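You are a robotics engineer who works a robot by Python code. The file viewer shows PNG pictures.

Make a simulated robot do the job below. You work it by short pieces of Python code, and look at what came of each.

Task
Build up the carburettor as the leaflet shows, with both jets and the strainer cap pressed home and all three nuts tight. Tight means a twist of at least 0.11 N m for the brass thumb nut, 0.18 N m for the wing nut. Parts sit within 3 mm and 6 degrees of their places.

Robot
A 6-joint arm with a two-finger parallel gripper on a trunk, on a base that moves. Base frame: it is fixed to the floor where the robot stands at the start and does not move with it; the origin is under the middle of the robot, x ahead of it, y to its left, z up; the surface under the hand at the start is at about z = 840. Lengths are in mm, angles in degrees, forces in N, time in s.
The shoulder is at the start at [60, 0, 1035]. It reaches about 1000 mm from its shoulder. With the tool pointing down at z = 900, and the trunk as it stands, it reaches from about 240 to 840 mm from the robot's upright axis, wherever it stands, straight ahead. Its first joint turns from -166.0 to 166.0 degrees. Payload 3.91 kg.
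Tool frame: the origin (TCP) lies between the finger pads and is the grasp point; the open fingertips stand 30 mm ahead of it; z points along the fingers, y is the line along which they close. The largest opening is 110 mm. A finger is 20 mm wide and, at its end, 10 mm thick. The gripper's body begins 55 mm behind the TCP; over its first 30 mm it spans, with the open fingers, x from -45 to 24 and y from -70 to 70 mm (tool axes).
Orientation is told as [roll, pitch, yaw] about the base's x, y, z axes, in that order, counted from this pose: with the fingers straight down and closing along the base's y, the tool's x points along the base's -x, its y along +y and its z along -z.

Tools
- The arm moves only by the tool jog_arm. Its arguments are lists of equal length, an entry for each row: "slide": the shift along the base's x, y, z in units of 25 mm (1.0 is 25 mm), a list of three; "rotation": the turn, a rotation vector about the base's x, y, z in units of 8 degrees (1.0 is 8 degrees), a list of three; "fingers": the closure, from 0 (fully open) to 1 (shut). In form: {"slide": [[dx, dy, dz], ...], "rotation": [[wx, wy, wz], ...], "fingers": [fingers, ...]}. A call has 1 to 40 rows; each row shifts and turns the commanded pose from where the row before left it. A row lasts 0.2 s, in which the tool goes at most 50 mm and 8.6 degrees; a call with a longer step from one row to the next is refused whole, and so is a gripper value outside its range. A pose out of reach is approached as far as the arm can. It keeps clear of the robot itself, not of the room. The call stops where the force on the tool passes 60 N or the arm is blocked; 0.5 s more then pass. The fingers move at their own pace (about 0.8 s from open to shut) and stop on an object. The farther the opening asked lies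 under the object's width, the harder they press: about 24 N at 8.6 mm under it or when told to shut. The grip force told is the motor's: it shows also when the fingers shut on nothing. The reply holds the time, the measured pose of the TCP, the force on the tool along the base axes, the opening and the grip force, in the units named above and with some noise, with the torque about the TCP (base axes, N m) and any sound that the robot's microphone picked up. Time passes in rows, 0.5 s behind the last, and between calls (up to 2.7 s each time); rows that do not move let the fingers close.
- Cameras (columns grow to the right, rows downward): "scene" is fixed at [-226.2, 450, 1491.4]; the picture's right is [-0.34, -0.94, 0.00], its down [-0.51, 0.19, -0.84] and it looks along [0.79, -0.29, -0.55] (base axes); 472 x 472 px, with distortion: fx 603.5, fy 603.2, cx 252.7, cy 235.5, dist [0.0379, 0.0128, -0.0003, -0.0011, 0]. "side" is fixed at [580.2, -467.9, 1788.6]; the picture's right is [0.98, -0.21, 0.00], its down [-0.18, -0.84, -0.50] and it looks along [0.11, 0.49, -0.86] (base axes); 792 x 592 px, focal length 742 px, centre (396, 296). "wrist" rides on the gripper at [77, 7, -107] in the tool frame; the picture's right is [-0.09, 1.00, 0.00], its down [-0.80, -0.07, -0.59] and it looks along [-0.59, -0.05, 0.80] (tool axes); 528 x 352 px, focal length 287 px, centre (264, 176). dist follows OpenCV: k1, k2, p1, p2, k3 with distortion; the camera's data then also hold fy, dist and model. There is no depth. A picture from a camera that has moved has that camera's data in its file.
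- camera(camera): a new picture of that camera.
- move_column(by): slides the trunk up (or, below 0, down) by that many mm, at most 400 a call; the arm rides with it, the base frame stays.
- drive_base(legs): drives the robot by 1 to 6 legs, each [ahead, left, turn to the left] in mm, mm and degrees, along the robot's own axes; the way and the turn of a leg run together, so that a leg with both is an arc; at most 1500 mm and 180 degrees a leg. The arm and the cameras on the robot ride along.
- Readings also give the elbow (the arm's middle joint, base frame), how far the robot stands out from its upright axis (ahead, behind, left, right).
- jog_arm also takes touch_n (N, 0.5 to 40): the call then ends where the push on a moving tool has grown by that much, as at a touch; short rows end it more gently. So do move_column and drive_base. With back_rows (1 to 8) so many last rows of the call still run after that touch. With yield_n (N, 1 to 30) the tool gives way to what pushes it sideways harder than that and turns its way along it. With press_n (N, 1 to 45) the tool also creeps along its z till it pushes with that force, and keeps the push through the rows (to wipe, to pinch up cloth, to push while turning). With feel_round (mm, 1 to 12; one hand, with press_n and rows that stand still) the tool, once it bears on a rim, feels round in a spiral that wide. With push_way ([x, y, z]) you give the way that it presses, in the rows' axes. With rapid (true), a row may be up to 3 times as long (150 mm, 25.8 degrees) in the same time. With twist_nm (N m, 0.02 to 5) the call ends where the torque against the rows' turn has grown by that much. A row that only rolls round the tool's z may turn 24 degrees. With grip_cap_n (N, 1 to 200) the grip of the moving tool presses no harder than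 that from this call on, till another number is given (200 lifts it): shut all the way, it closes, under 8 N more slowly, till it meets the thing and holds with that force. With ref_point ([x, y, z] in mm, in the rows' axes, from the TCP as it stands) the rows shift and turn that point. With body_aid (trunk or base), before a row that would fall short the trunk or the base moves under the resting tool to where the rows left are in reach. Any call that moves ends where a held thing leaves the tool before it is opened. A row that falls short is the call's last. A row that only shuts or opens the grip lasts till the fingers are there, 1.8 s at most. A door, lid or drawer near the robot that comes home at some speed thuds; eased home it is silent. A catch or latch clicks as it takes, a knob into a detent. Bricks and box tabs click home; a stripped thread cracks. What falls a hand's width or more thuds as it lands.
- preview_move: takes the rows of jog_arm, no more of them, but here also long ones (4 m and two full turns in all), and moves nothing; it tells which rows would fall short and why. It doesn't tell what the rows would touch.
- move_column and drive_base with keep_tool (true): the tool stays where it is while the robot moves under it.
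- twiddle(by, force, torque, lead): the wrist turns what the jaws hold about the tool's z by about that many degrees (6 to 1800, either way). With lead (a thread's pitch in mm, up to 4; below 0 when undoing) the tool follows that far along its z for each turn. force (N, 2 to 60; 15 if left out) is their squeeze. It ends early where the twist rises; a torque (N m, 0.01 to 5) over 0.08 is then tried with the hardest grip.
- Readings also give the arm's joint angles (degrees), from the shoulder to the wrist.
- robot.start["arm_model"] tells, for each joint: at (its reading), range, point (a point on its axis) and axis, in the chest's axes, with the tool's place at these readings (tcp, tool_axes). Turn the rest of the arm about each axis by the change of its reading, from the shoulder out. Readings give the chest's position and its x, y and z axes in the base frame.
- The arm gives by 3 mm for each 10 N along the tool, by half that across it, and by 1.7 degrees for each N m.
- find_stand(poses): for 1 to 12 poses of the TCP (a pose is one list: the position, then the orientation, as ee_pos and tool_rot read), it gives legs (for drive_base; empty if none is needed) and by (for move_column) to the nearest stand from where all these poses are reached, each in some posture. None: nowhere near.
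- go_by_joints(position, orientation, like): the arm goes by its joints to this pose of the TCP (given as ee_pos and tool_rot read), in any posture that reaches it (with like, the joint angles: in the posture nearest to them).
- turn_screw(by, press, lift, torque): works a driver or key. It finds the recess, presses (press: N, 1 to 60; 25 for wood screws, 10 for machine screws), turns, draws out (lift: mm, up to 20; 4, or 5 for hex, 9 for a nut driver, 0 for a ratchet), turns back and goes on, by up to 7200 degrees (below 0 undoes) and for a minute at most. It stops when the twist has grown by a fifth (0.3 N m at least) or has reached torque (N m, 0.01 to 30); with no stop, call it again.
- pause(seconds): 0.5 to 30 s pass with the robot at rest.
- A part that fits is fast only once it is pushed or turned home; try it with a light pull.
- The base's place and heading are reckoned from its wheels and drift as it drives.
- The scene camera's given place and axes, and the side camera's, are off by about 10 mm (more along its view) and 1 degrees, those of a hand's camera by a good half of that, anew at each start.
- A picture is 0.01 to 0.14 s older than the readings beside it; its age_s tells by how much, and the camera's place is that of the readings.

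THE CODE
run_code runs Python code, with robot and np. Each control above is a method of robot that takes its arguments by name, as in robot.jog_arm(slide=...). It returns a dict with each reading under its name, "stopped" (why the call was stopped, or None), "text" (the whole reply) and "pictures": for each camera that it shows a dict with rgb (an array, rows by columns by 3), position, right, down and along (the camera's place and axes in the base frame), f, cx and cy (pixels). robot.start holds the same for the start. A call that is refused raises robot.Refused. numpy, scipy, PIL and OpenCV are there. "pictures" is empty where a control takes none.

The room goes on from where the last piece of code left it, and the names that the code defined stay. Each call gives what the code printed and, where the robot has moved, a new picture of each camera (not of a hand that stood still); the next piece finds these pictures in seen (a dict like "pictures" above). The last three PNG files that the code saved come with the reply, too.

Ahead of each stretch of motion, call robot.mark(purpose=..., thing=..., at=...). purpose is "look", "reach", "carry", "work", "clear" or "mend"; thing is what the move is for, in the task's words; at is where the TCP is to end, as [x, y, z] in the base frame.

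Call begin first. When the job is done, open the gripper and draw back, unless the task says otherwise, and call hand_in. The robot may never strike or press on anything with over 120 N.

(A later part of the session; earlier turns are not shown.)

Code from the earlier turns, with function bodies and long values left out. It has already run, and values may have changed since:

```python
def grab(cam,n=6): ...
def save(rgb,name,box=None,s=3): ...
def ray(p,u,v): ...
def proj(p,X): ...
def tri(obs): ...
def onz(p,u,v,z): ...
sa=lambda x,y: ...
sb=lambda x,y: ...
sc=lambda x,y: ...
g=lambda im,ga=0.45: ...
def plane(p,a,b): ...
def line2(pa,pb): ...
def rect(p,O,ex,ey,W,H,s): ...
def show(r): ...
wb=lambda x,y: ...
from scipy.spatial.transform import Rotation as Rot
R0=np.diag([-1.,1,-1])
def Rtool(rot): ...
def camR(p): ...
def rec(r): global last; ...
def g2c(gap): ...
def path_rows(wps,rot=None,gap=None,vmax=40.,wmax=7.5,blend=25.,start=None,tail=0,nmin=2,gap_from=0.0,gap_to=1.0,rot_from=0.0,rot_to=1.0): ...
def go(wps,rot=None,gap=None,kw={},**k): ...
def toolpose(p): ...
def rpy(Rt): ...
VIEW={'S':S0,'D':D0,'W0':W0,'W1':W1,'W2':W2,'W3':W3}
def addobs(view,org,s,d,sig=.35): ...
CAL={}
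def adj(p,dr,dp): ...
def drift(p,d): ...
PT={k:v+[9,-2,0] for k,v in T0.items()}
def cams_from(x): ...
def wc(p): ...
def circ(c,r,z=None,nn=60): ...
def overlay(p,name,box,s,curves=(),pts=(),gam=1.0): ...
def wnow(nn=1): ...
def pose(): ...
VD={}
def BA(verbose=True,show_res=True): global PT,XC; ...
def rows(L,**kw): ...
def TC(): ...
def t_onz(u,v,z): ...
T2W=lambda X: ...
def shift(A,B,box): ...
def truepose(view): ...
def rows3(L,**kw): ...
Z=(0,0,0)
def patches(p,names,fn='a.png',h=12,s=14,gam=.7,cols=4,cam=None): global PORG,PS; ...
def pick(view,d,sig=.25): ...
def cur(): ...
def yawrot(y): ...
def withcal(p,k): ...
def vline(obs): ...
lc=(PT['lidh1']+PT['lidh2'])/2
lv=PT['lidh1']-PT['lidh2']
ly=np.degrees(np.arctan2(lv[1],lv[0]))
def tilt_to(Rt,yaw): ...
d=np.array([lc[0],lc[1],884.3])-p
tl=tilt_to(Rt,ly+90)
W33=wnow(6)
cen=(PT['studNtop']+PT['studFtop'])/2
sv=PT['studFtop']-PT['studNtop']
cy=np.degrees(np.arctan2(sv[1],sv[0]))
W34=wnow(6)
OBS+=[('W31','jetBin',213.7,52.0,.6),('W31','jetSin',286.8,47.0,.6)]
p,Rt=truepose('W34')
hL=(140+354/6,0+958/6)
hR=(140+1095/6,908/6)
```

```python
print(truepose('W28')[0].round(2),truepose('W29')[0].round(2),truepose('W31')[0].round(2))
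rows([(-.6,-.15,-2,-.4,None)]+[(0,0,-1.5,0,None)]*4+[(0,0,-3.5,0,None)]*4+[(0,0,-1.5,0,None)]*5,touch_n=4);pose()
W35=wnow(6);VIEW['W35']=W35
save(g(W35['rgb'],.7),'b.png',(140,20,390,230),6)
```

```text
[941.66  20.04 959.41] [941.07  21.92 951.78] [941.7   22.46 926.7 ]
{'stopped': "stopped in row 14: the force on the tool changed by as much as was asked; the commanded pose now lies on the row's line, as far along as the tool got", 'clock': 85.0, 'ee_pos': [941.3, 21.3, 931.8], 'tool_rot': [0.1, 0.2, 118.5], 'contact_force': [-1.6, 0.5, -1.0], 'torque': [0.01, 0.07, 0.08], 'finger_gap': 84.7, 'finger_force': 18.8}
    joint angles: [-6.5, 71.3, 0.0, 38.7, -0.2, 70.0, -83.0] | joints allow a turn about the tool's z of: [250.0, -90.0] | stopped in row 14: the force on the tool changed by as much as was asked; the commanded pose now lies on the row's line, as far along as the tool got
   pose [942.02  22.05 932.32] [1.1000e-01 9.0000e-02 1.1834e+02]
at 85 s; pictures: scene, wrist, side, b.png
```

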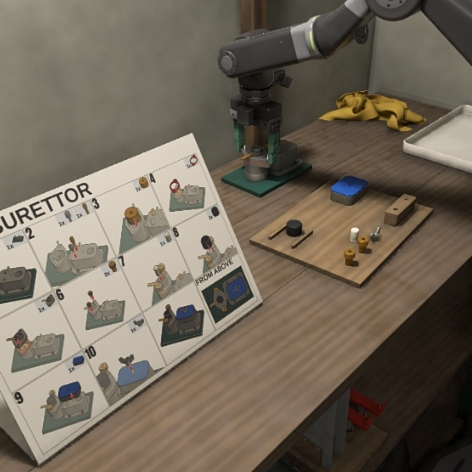

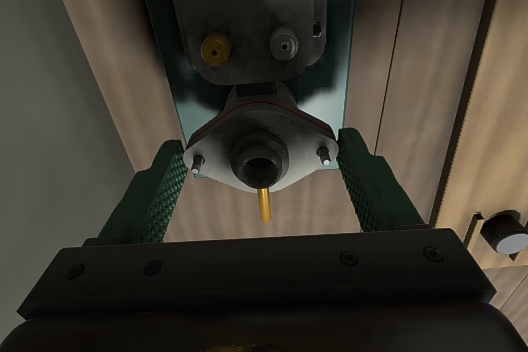

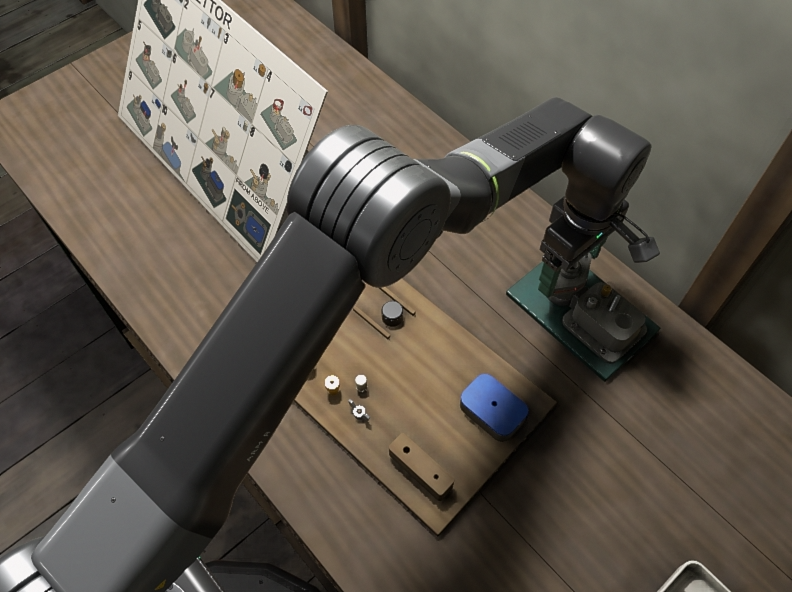

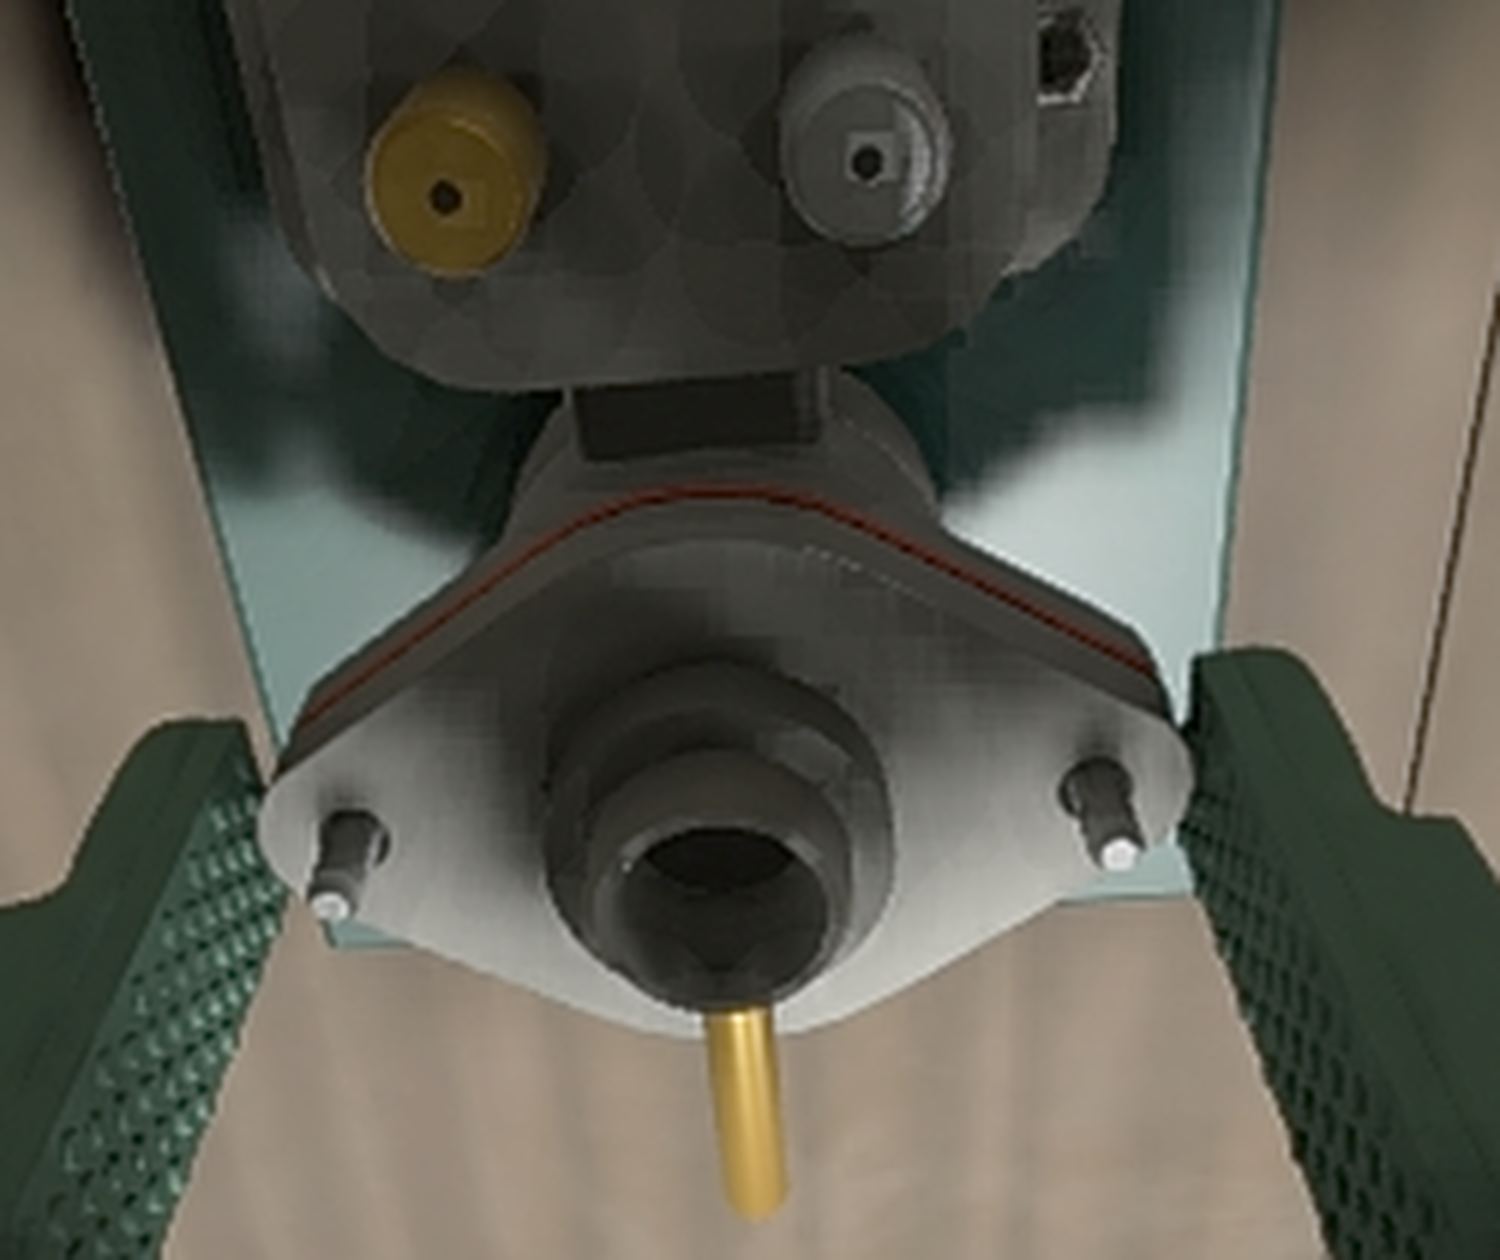

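```python
robot.mark(purpose='clear',thing='float chamber lid',at=[942,22,975])
rows([(0,0,-1.0,0,None),(0,0,0,0,None),(0,0,0,0,g2c(94)),(0,0,0,0,None)]);pose()
W36=wnow(6);VIEW['W36']=W36
save(g(W36['rgb'],.7),'b.png',(140,20,390,230),6)
w=CAL['W11']
c=[]
for k in ('nutA','nutB'):
    c+=[circ(PT[k],9.7),circ(PT[k],9.7,PT[k][2]-11),circ(PT[k],6,852.5)]
c+=[circ(PT['strainer'],7.5),circ(PT['strainer'],7.5,852.5)]
overlay(w,'a.png',(345,135,495,220),9,c,gam=.6)
```

```text
{'stopped': None, 'clock': 86.3, 'ee_pos': [942.0, 21.1, 930.3], 'tool_rot': [0.1, 0.2, 118.4], 'contact_force': [-0.1, -0.3, 0.5], 'torque': [-0.02, -0.01, 0.0], 'finger_gap': 94.2, 'finger_force': 0.1}
    mean force: [-1.29, -0.58, 0.53] | joint angles: [-6.5, 71.4, 0.0, 38.6, -0.2, 70.0, -82.9] | joints allow a turn about the tool's z of: [250.0, -90.0]
   pose [941.96  21.29 930.56] [  0.19   0.18 118.36]
at 86 s; pictures: scene, wrist, side, b.png, a.png
```

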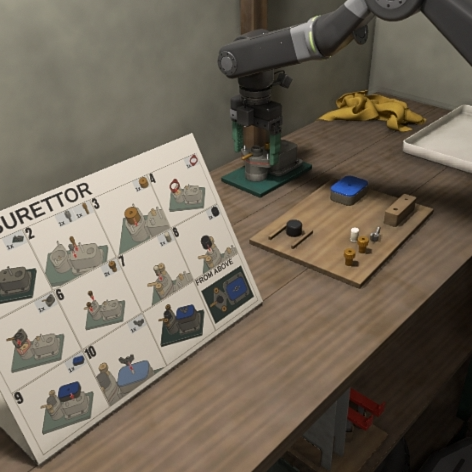

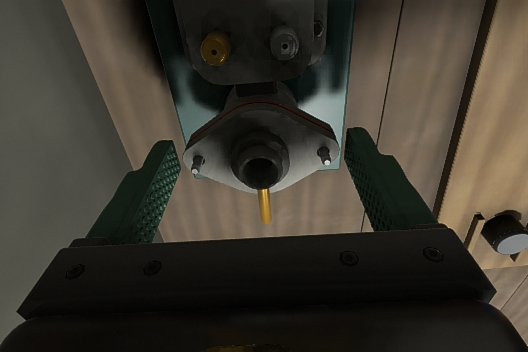

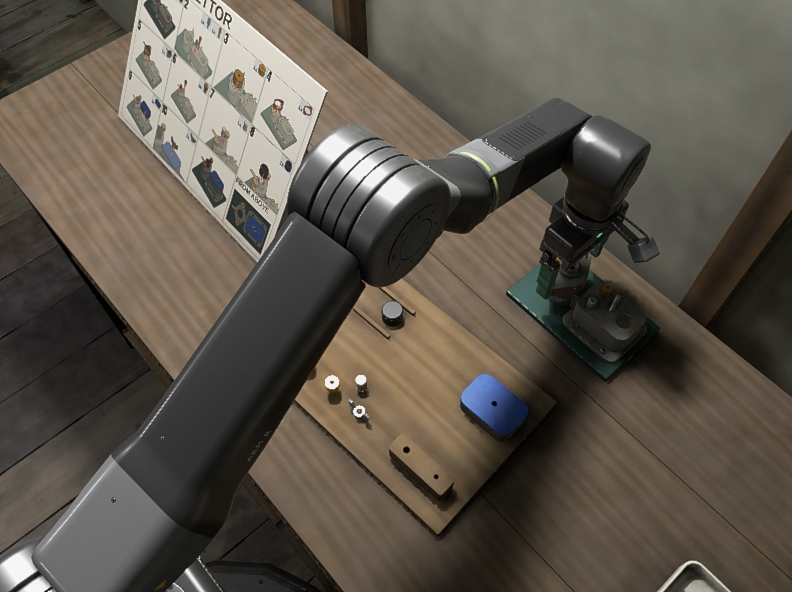

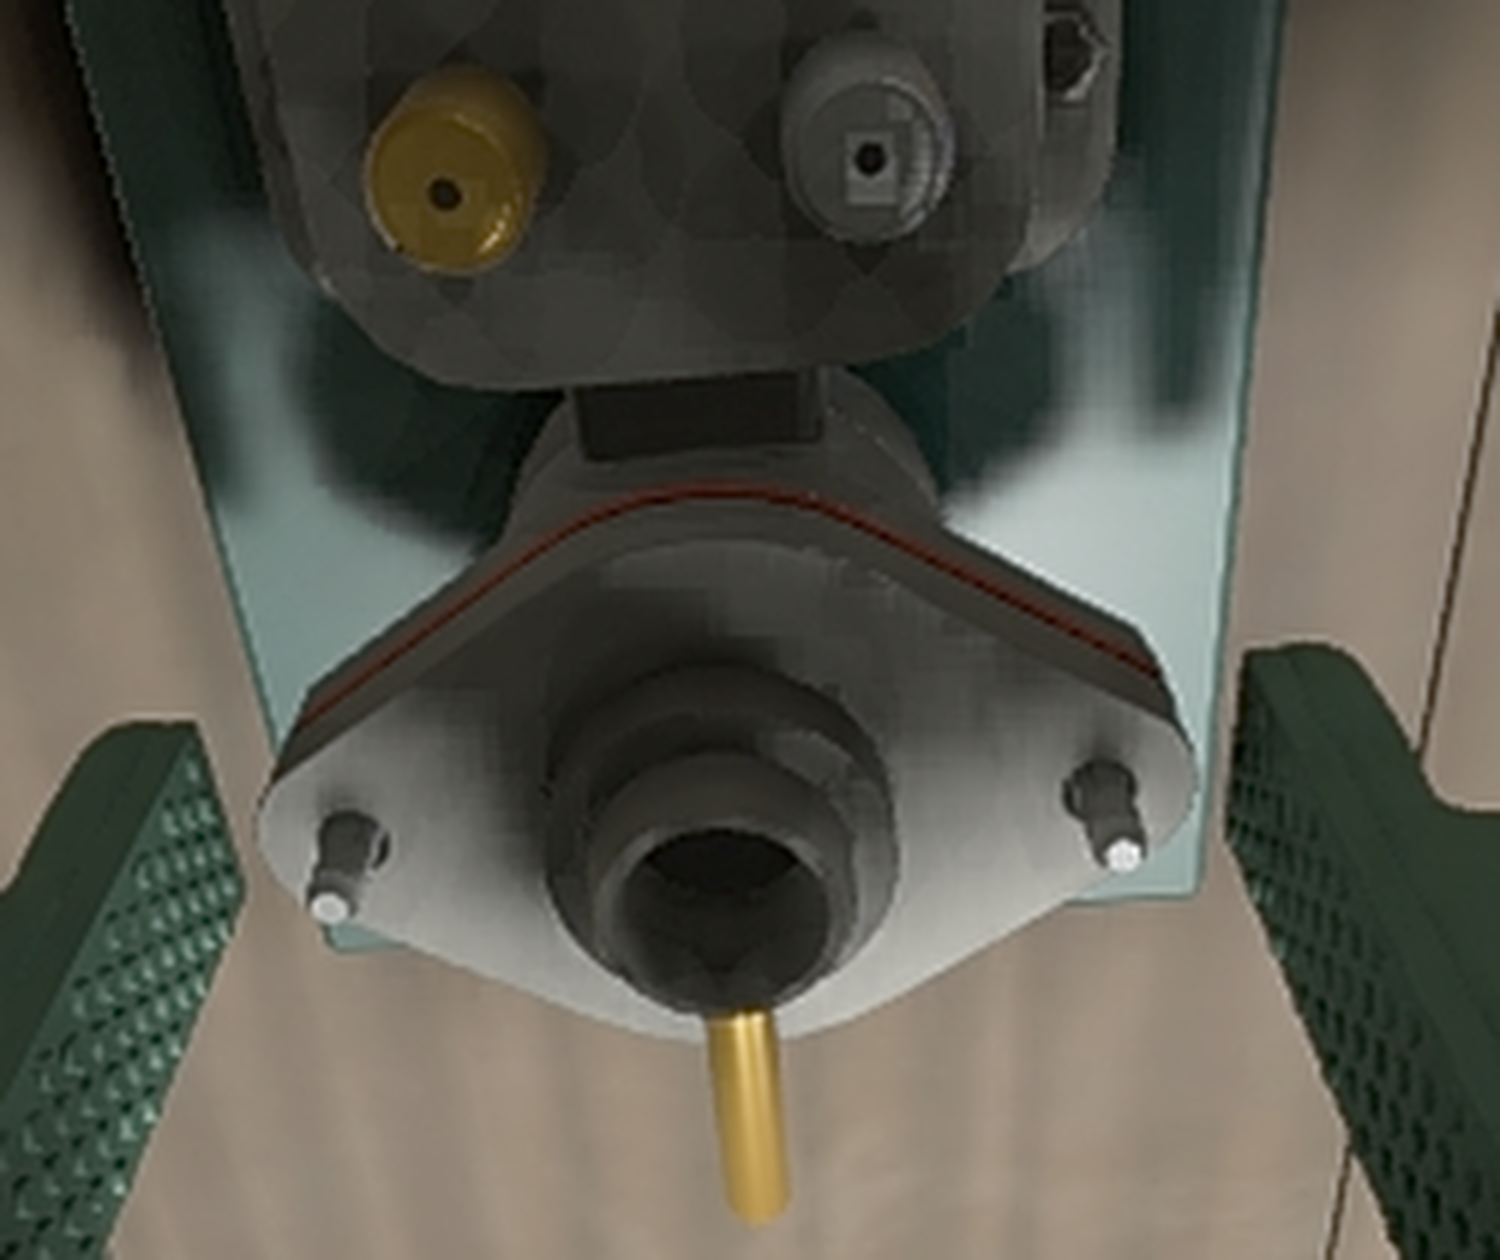

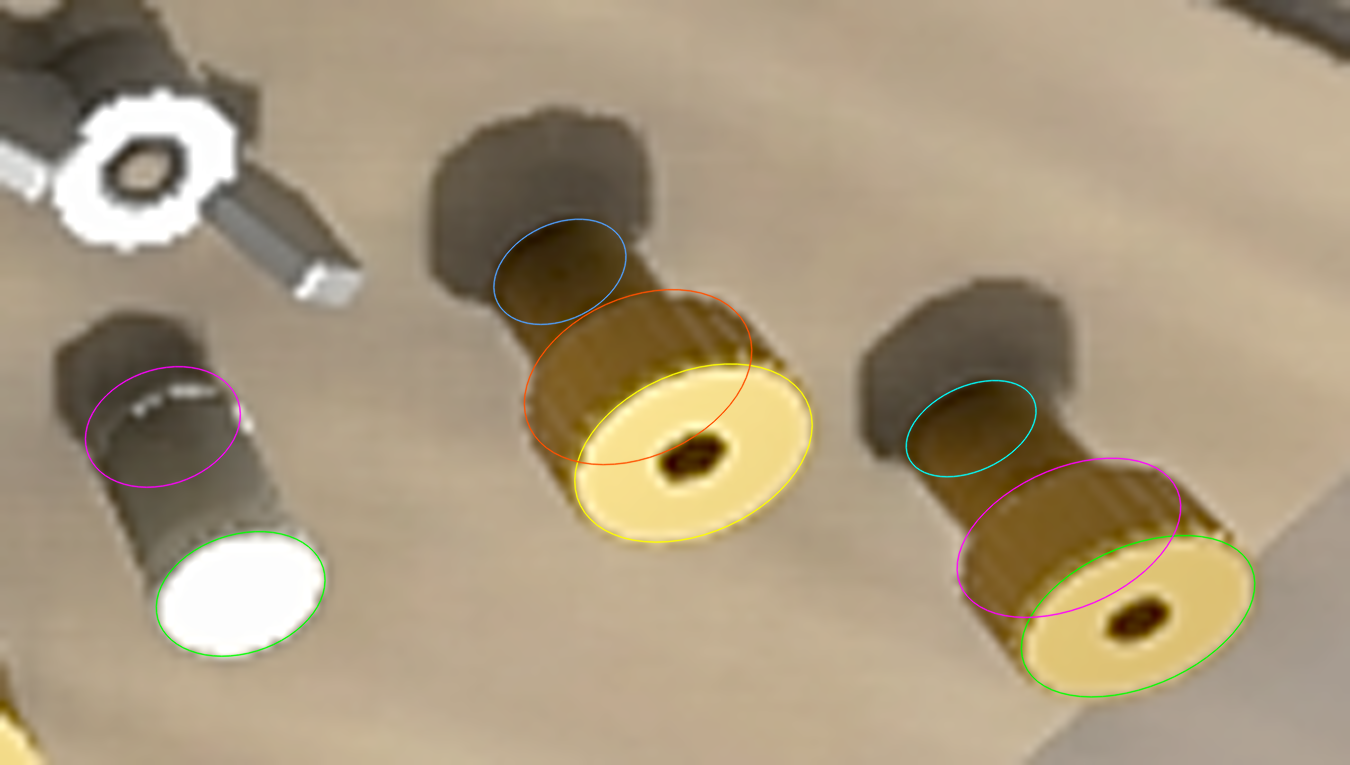

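```python
addobs('W36',(140,20),6,{'jetBin':(443,194),'jetSin':(870,157),'studFtop':(331,906),'studNtop':(1124,854),'pl2':(335,954),'pl1':(1197,892)},.3)
nb=PT['nutB']
robot.mark(purpose='reach',thing='brass thumb nut',at=[nb[0],nb[1],902])
p,_=cur()
go([[p[0],p[1],985],[nb[0]+1.5,nb[1],970],[nb[0]+1.5,nb[1],922]],rot=yawrot(140),gap=32,blend=35,vmax=42,gap_from=.15,gap_to=.7,rot_from=.2,rot_to=.8);pose()
W37=wnow(6);VIEW['W37']=W37
save(g(W37['rgb'],.7),'b.png',None,3)
patches(W37,['nutB','nutA','strainer','wing','wingL','wingR','tray_c2','cap'],h=20,s=8)
```

```text
{'stopped': None, 'clock': 89.4, 'ee_pos': [587.2, -58.2, 923.8], 'tool_rot': [-0.2, 0.1, 139.9], 'contact_force': [0.1, -0.3, -0.7], 'torque': [-0.02, 0.02, 0.03], 'finger_gap': 31.9, 'finger_force': 0.1}
    joint angles: [-27.2, 43.1, 0.0, 109.2, -0.4, 27.5, -83.3] | joints allow a turn about the tool's z of: [250.0, -90.0]
   pose [587.93 -58.33 924.02] [-5.0000e-02  1.1000e-01  1.3981e+02]
at 89 s; pictures: scene, wrist, side, b.png, a.png
```

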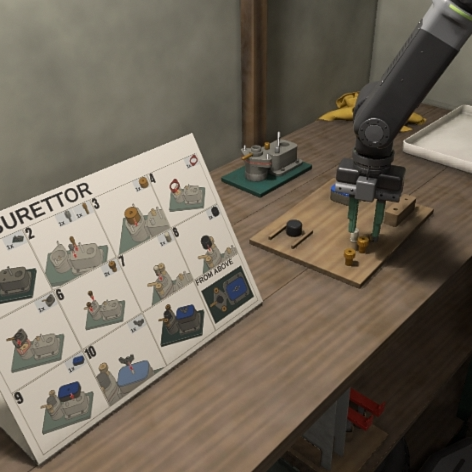

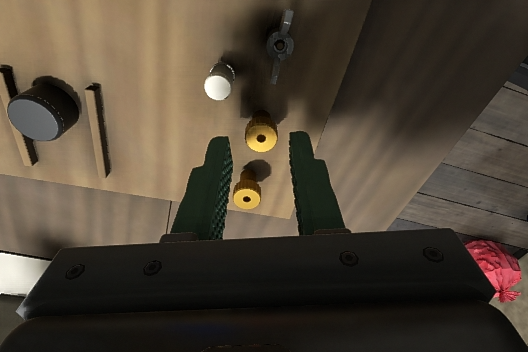

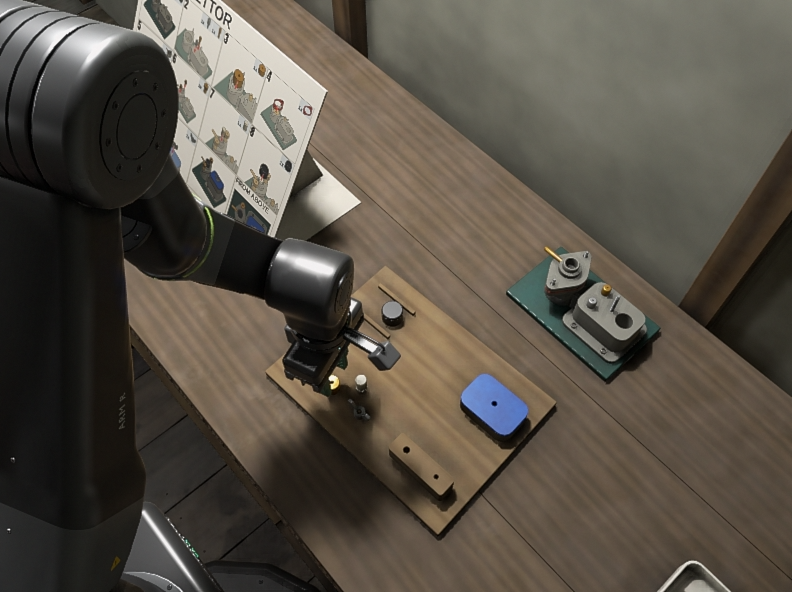

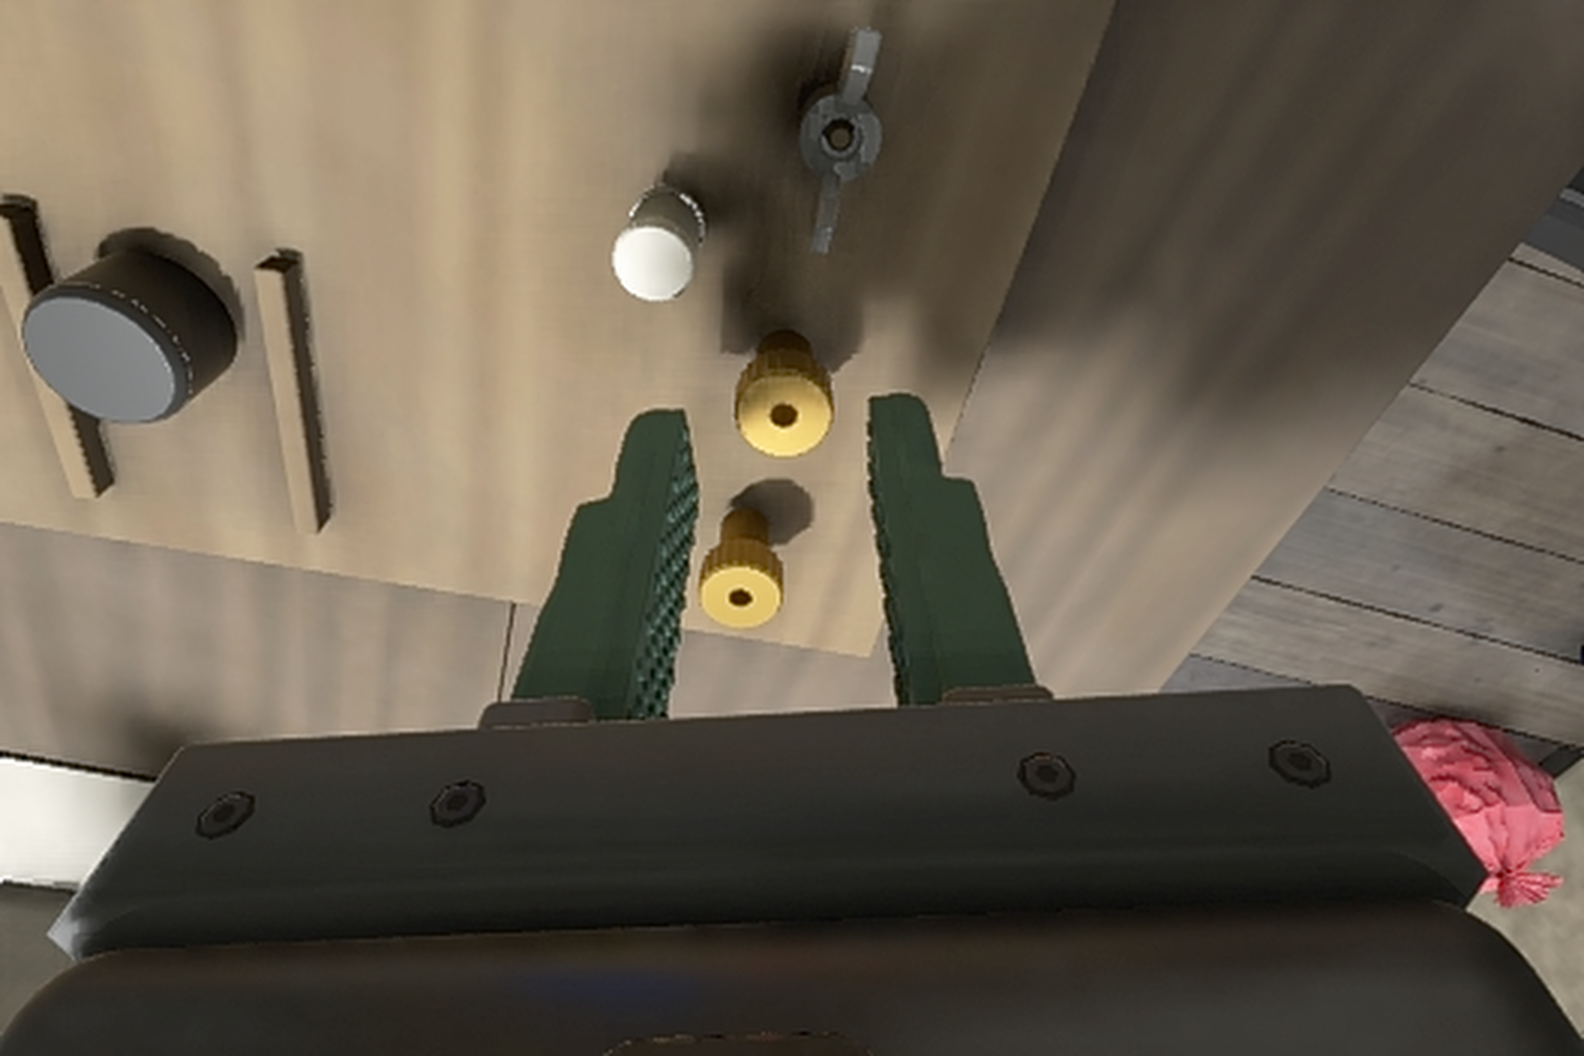

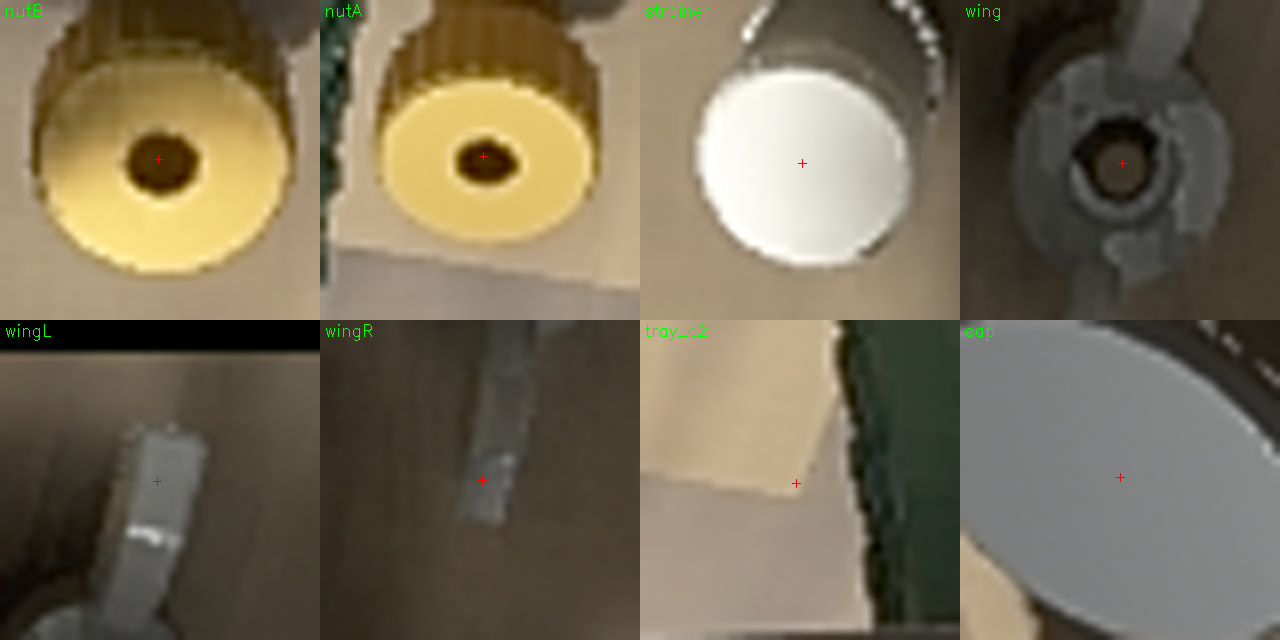

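```python
pick('W37',{'nutB':(162,163),'nutA':(487,162),'strainer':(804,167),'wing':(1121,168),'tray_c2':(800,498)})
OBS.append(('W37','cap',99/3,358/3,.4))
BA(['nutB','nutA','strainer','wing','studFtop','studNtop'])
p,Rt=truepose('W37');print(p.round(2),rpy(Rt).round(2))
nb=PT['nutB'];d=np.array([nb[0],nb[1],nb[2]+21.7])-p;tl=tilt_to(Rt,140);print(d.round(2),tl.round(2))
rows3([((d[0],d[1],-8),tl*[.7,.7,1],g2c(29)),((0,0,-9),Z,None),((0,0,d[2]+17),Z,None),(Z,Z,None)]);pose()
W38=wnow(6);VIEW['W38']=W38
patches(W38,['nutB','nutA','strainer','wing'],h=22,s=8)
```

```text
mount [-0.11  0.46 -0.55  0.86 -2.58 -8.57] [0.07 0.06 0.06 0.19 0.38 0.54] drift [ 6.26 -5.18 -0.37 -0.54  0.34  0.05] fing [-0.77  1.1  -0.97  0.02] cost 120.2 n 432
  res D tray_c2 [-0.2 -1.1]
  res D pl1 [ 0.1 -1.1]
  res W1 pl1 [-1.7  0.2]
  res W2 pl1 [-1.   0.4]
  res S float2 [-1.6  1.2]
nutB [587.7 -57.9 880.6] [0.4 0.4 0.5]
nutA [560.2 -16.2 880.6] [0.4 0.4 0.5]
strainer [626.  -61.8 877.6] [0.3 0.3 0.5]
wing [615.1 -99.8 864.7] [0.3 0.4 0.5]
studFtop [971.9  37.5 919.8] [0.3 0.3 0.5]
studNtop [912.    4.8 919.9] [0.3 0.3 0.5]
[588.43 -58.17 923.28] [-6.0000e-02  1.6000e-01  1.3982e+02]
[ -0.75   0.27 -20.96] [0.06 0.17 0.18]
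{'stopped': None, 'clock': 90.6, 'ee_pos': [588.1, -57.0, 901.0], 'tool_rot': [-0.1, 0.2, 140.3], 'contact_force': [0.7, -0.4, 0.3], 'torque': [0.01, -0.01, 0.0], 'finger_gap': 28.8, 'finger_force': 0.0}
    joint angles: [-27.3, 46.6, 0.0, 109.1, -0.5, 24.2, -83.6] | joints allow a turn about the tool's z of: [250.0, -90.0]
   pose [588.09 -57.08 901.04] [1.0000e-02 2.0000e-02 1.4016e+02]
at 91 s; pictures: scene, wrist, side, a.png
```

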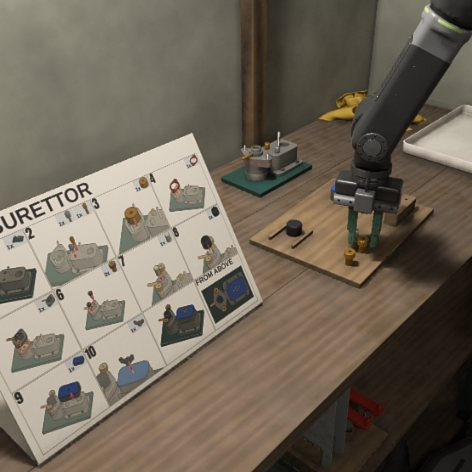

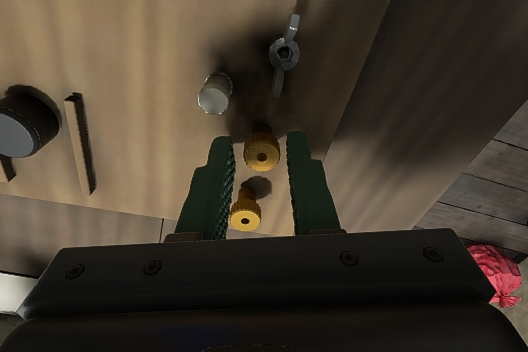

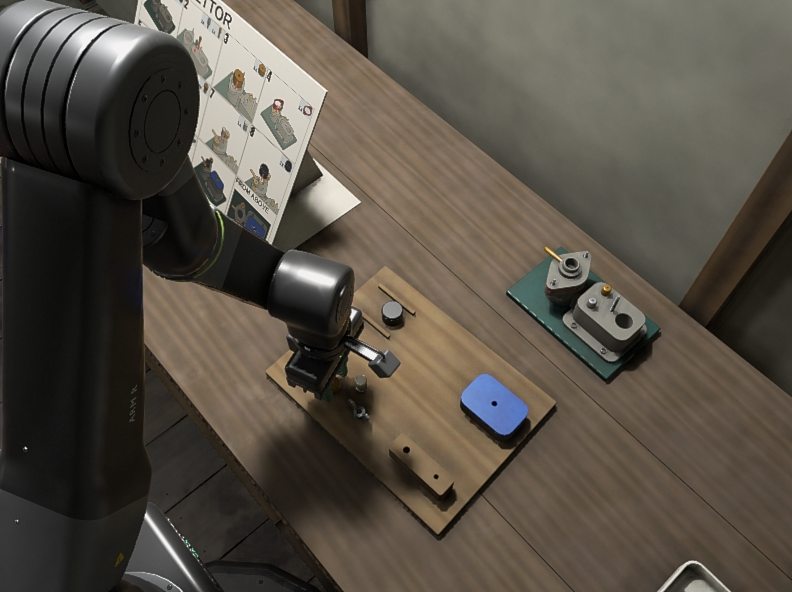

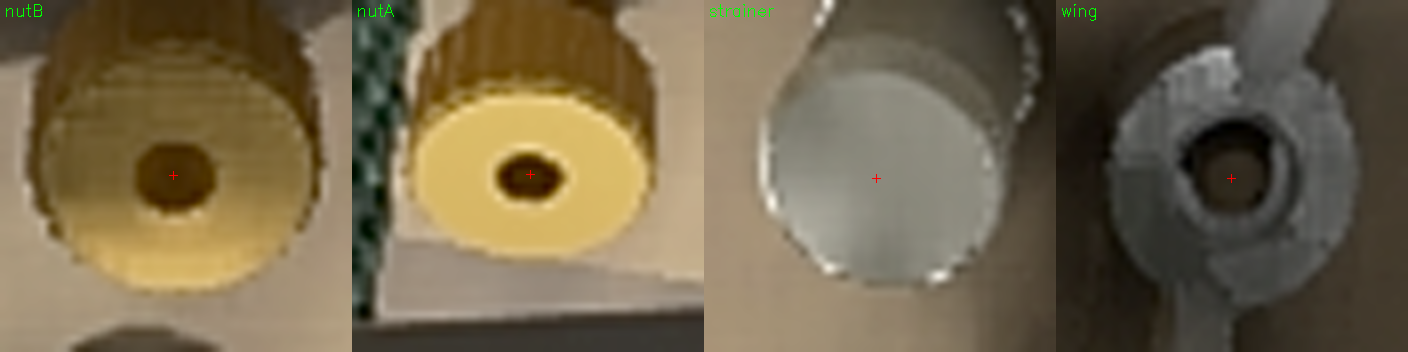

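```python
pick('W38',{'nutB':(175,177),'nutA':(530,177),'strainer':(881,179),'wing':(1235,177)})
BA(['nutB'])
p,Rt=truepose('W38');print(p.round(2),rpy(Rt).round(2))
nb=PT['nutB'];d=np.array([nb[0],nb[1],nb[2]+21.4])-p;print(d.round(2),(Rt.T@(nb-p)).round(2))
rows3([((d[0],d[1],max(d[2],0)),Z,None),(Z,Z,1.0),(Z,Z,None),(Z,Z,None)],grip_cap_n=200);pose()
W39=wnow(6);VIEW['W39']=W39
patches(W39,['nutB','nutA','strainer','wing'],h=22,s=8)
```

```text
mount [-0.11  0.46 -0.55  0.84 -2.6  -8.55] [0.07 0.05 0.06 0.19 0.37 0.53] drift [ 6.23 -5.23 -0.38 -0.53  0.32  0.04] fing [-0.77  1.1  -0.94  0.02] cost 121.2 n 440
  res D tray_c2 [-0.2 -1.1]
  res D pl1 [ 0.1 -1.1]
  res W1 pl1 [-1.6  0.2]
  res W2 pl1 [-1.   0.4]
  res S float2 [-1.5  1.2]
nutB [587.7 -57.9 880.6] [0.3 0.3 0.5]
[588.16 -56.98 900.79] [0.0000e+00 3.0000e-02 1.4018e+02]
[-0.48 -0.9   1.23] [ 0.2   1.   20.17]
{'stopped': None, 'clock': 91.9, 'ee_pos': [588.5, -57.9, 901.9], 'tool_rot': [0.0, 0.2, 140.3], 'contact_force': [-0.4, 0.0, 0.3], 'torque': [-0.04, -0.01, -0.03], 'finger_gap': 18.9, 'finger_force': 24.3}
    mean force: [-0.09, 0.19, 0.21] | joint angles: [-27.3, 46.3, 0.0, 109.3, -0.5, 24.4, -83.7] | joints allow a turn about the tool's z of: [250.0, -90.0]
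   pose [587.88 -58.12 902.45] [6.0000e-02 6.0000e-02 1.4027e+02]
at 92 s; pictures: scene, wrist, side, a.png
```

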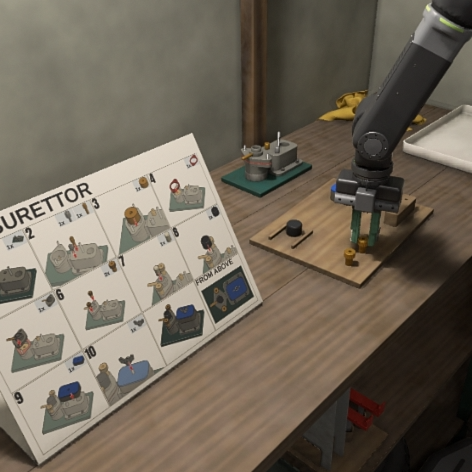

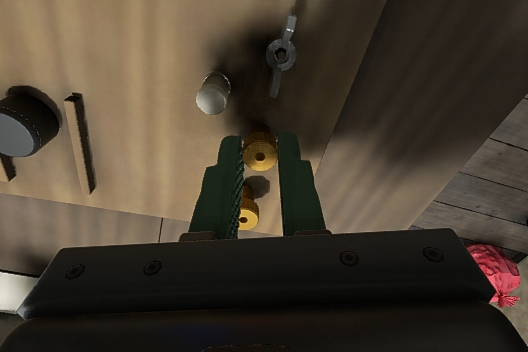

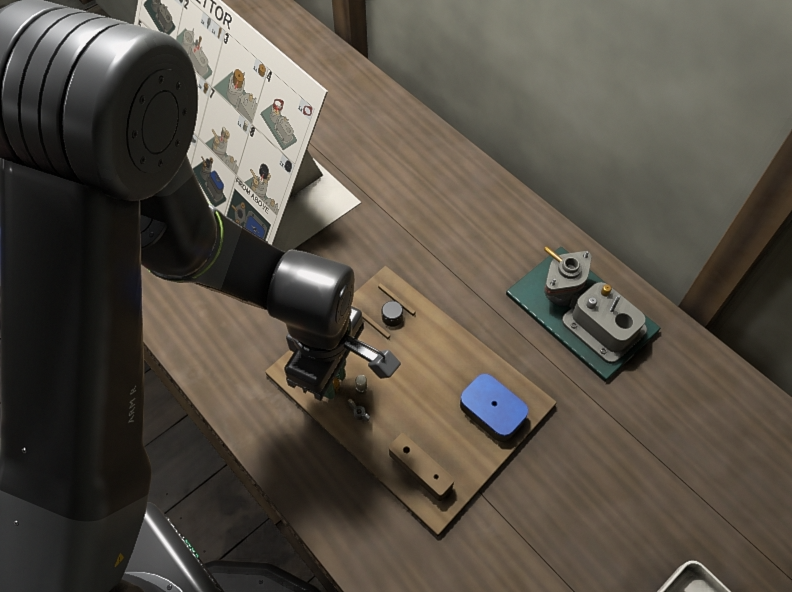

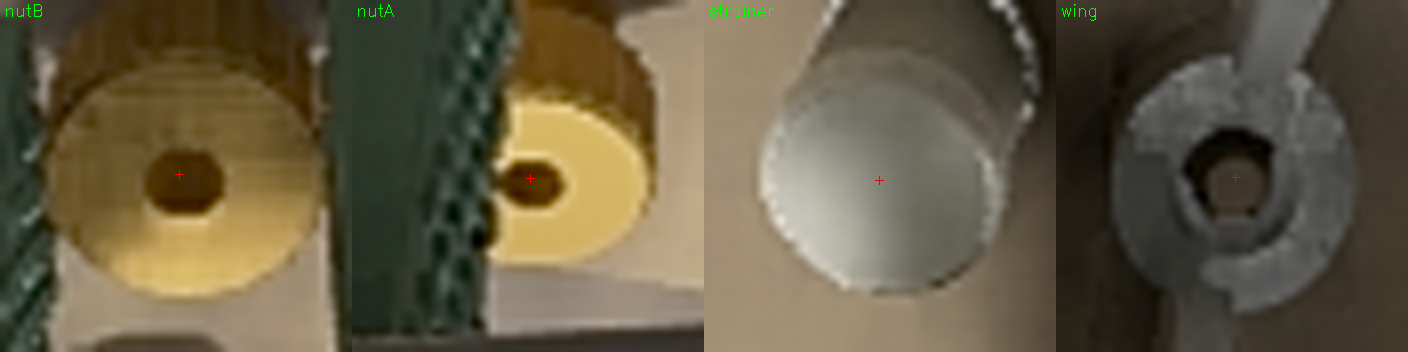

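```python
nut_uv=(PORG['nutB'][0]+184/8,PORG['nutB'][1]+183/8)
pick('W39',{'nutA':(531,185),'strainer':(882,186),'wing':(1237,185)})
BA(False,False);p,Rt=truepose('W39');zt=p[2]-PT['nutB'][2];ntop=t_onz(*nut_uv,zt);print(p.round(2),ntop.round(2))
sf=PT['studFtop']
robot.mark(purpose='carry',thing='brass thumb nut',at=[sf[0],sf[1],965])
go([[p[0],p[1],985],[sf[0]-8,sf[1]-2,1005],[sf[0]-1,sf[1]-.3,976]],blend=35,vmax=42,start=p);pose()
W40=wnow(6);VIEW['W40']=W40
save(g(W40['rgb'],.7),'b.png',(160,0,410,210),6)
patches(W40,['jetSin','jetBin','studNtop','studtop','pl1','pl2','bolt1','studFtop'],h=16,s=10)
```

```text
mount [-0.11  0.46 -0.55  0.83 -2.62 -8.57] [0.06 0.05 0.06 0.19 0.37 0.53] drift [ 6.24 -5.25 -0.38 -0.54  0.33  0.04] fing [-0.77  1.11 -0.9   0.02] cost 121.7 n 446
[587.78 -58.39 902.58] [-0.7  -0.15 21.94]
{'stopped': None, 'clock': 95.2, 'ee_pos': [972.0, 35.5, 977.7], 'tool_rot': [0.0, 0.2, 140.3], 'contact_force': [-0.7, -1.4, 0.0], 'torque': [0.01, 0.02, -0.02], 'finger_gap': 18.9, 'finger_force': 23.5}
    joint angles: [-6.0, 73.5, 0.0, 26.0, -0.2, 80.3, -105.3] | joints allow a turn about the tool's z of: [270.0, -60.0]
   pose [971.91  36.28 977.43] [-0.0000e+00  1.1000e-01  1.4035e+02]
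at 95 s; pictures: scene, wrist, side, b.png, a.png
```

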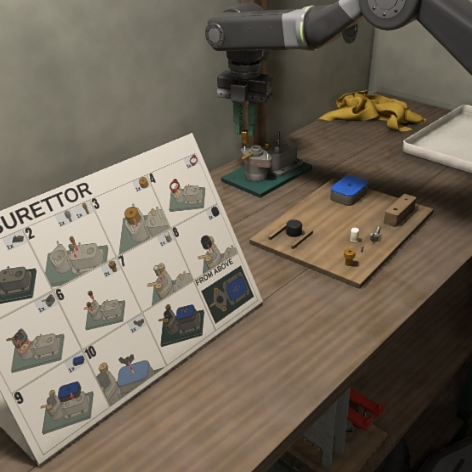

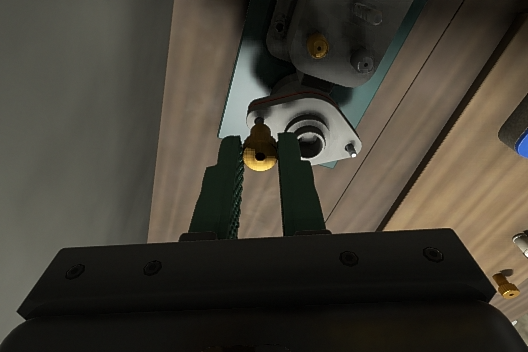

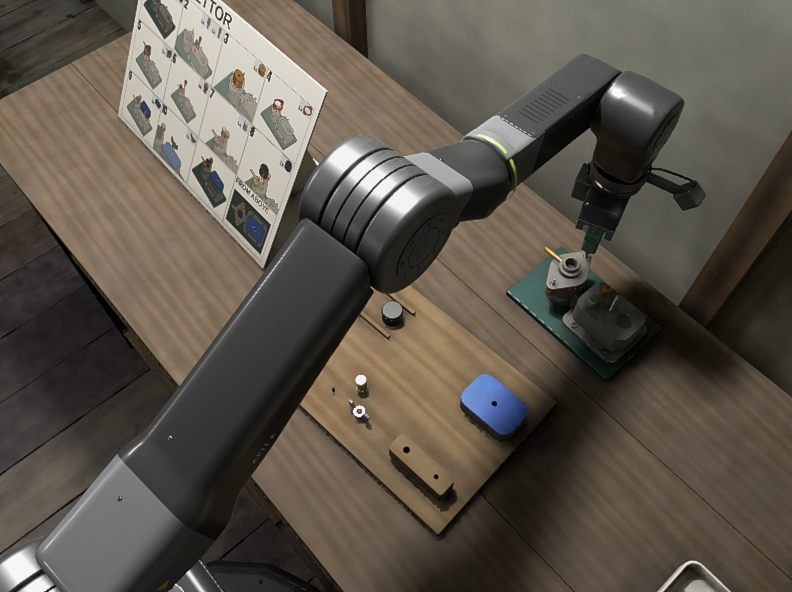

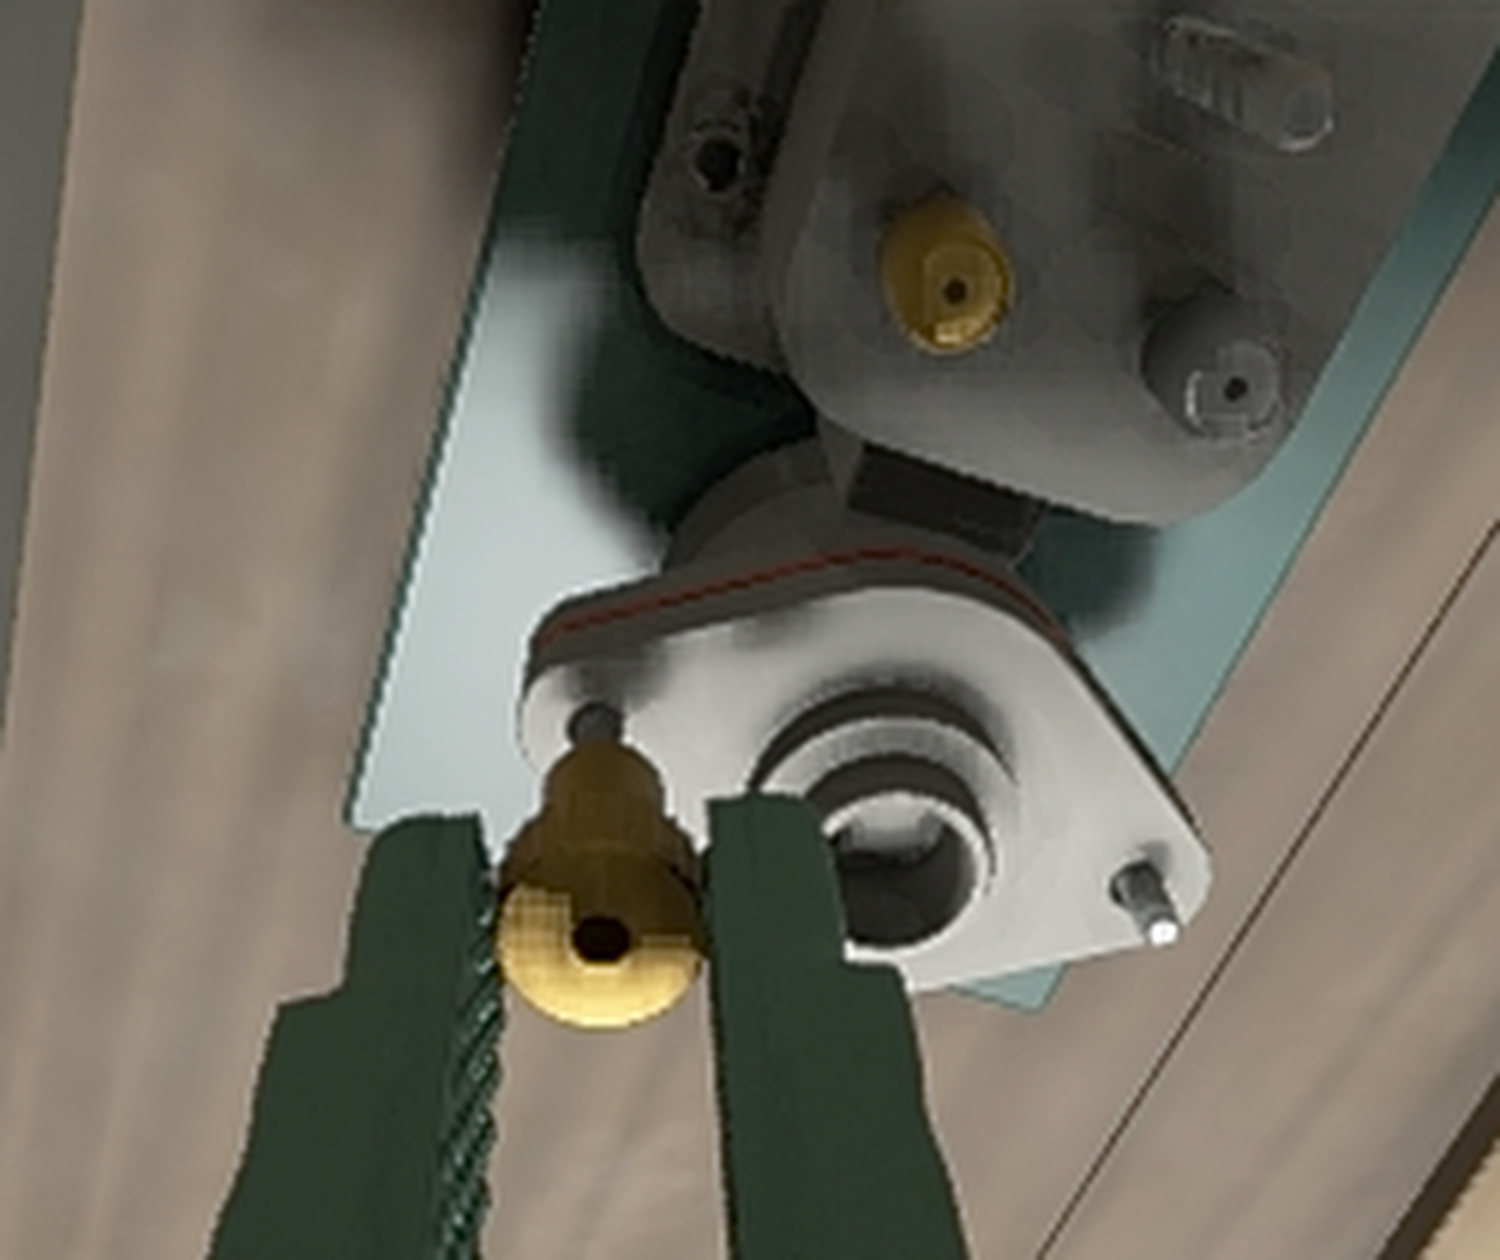

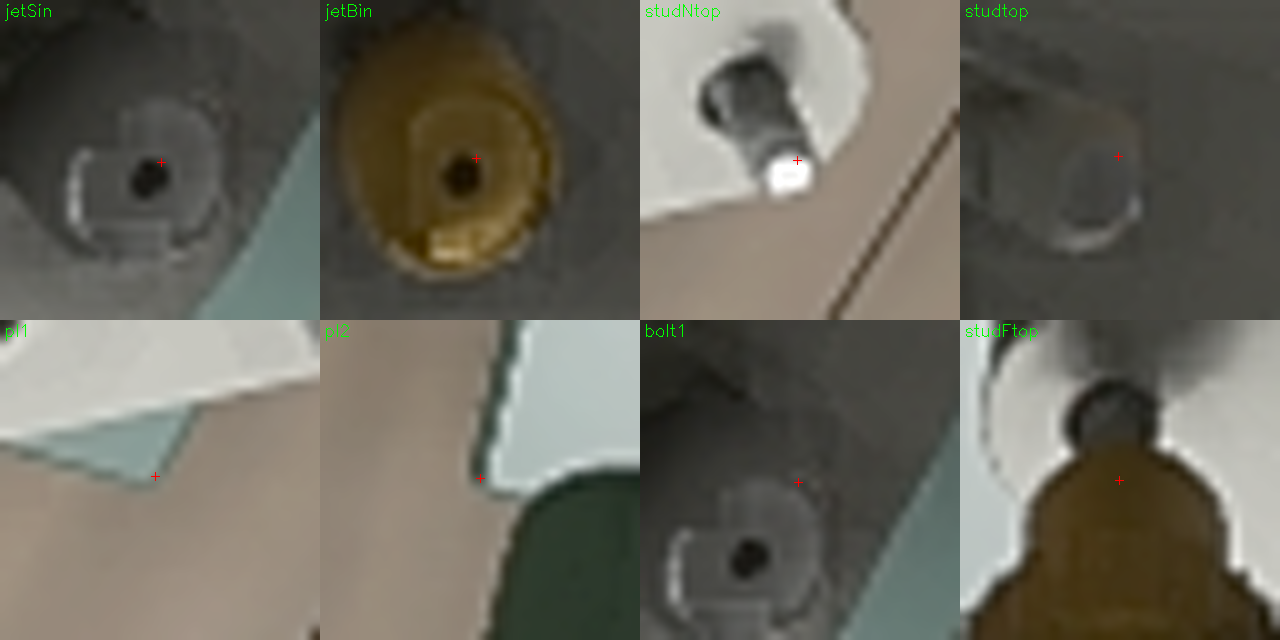

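```python
pick('W40',{'jetSin':(149,178),'jetBin':(463,175),'studNtop':(789,175),'pl1':(153,490),'pl2':(477,492)})
pick('W40',{'studtop':(1100,185)},.5)
BA(['studFtop','studNtop','studtop'],False);p,Rt=truepose('W40');print(p.round(2),rpy(Rt).round(2),VD['W40'].round(2))
ntop=t_onz(160+602/6,939/6,zt);print(ntop.round(2))
off=PT['studFtop']-T2W([ntop[0],ntop[1],zt+28.4]);print('offset',off.round(2))
overlay(CAL['W40'],'a.png',(230,105,290,180),15,[T2W(circ(ntop,9.8)),T2W(circ(ntop,9.8,zt+10)),T2W(circ(ntop,6.2,zt+28.4)),circ(PT['studFtop'],3.1,908.5),circ(PT['studFtop'],2.4,908.5)],gam=.55)
```

```text
mount [-0.1   0.47 -0.56  0.82 -2.61 -8.66] [0.06 0.05 0.06 0.18 0.37 0.52] drift [ 6.21 -5.42 -0.39 -0.53  0.3   0.04] fing [-0.76  1.13 -0.84  0.05] cost 124.7 n 458
studFtop [971.8  37.6 919.7] [0.3 0.3 0.5]
studNtop [911.9   4.9 919.9] [0.2 0.3 0.5]
studtop [979.9 -48.5 936.5] [0.3 0.3 0.6]
[972.08  35.91 976.85] [-1.0000e-02  1.8000e-01  1.4031e+02] [ 0.07 -0.03  0.02  0.55 -0.71 -0.14]
[-0.43  0.07 21.94]
offset [ 0.   1.6 -6.8]
at 95 s; pictures: a.png
```

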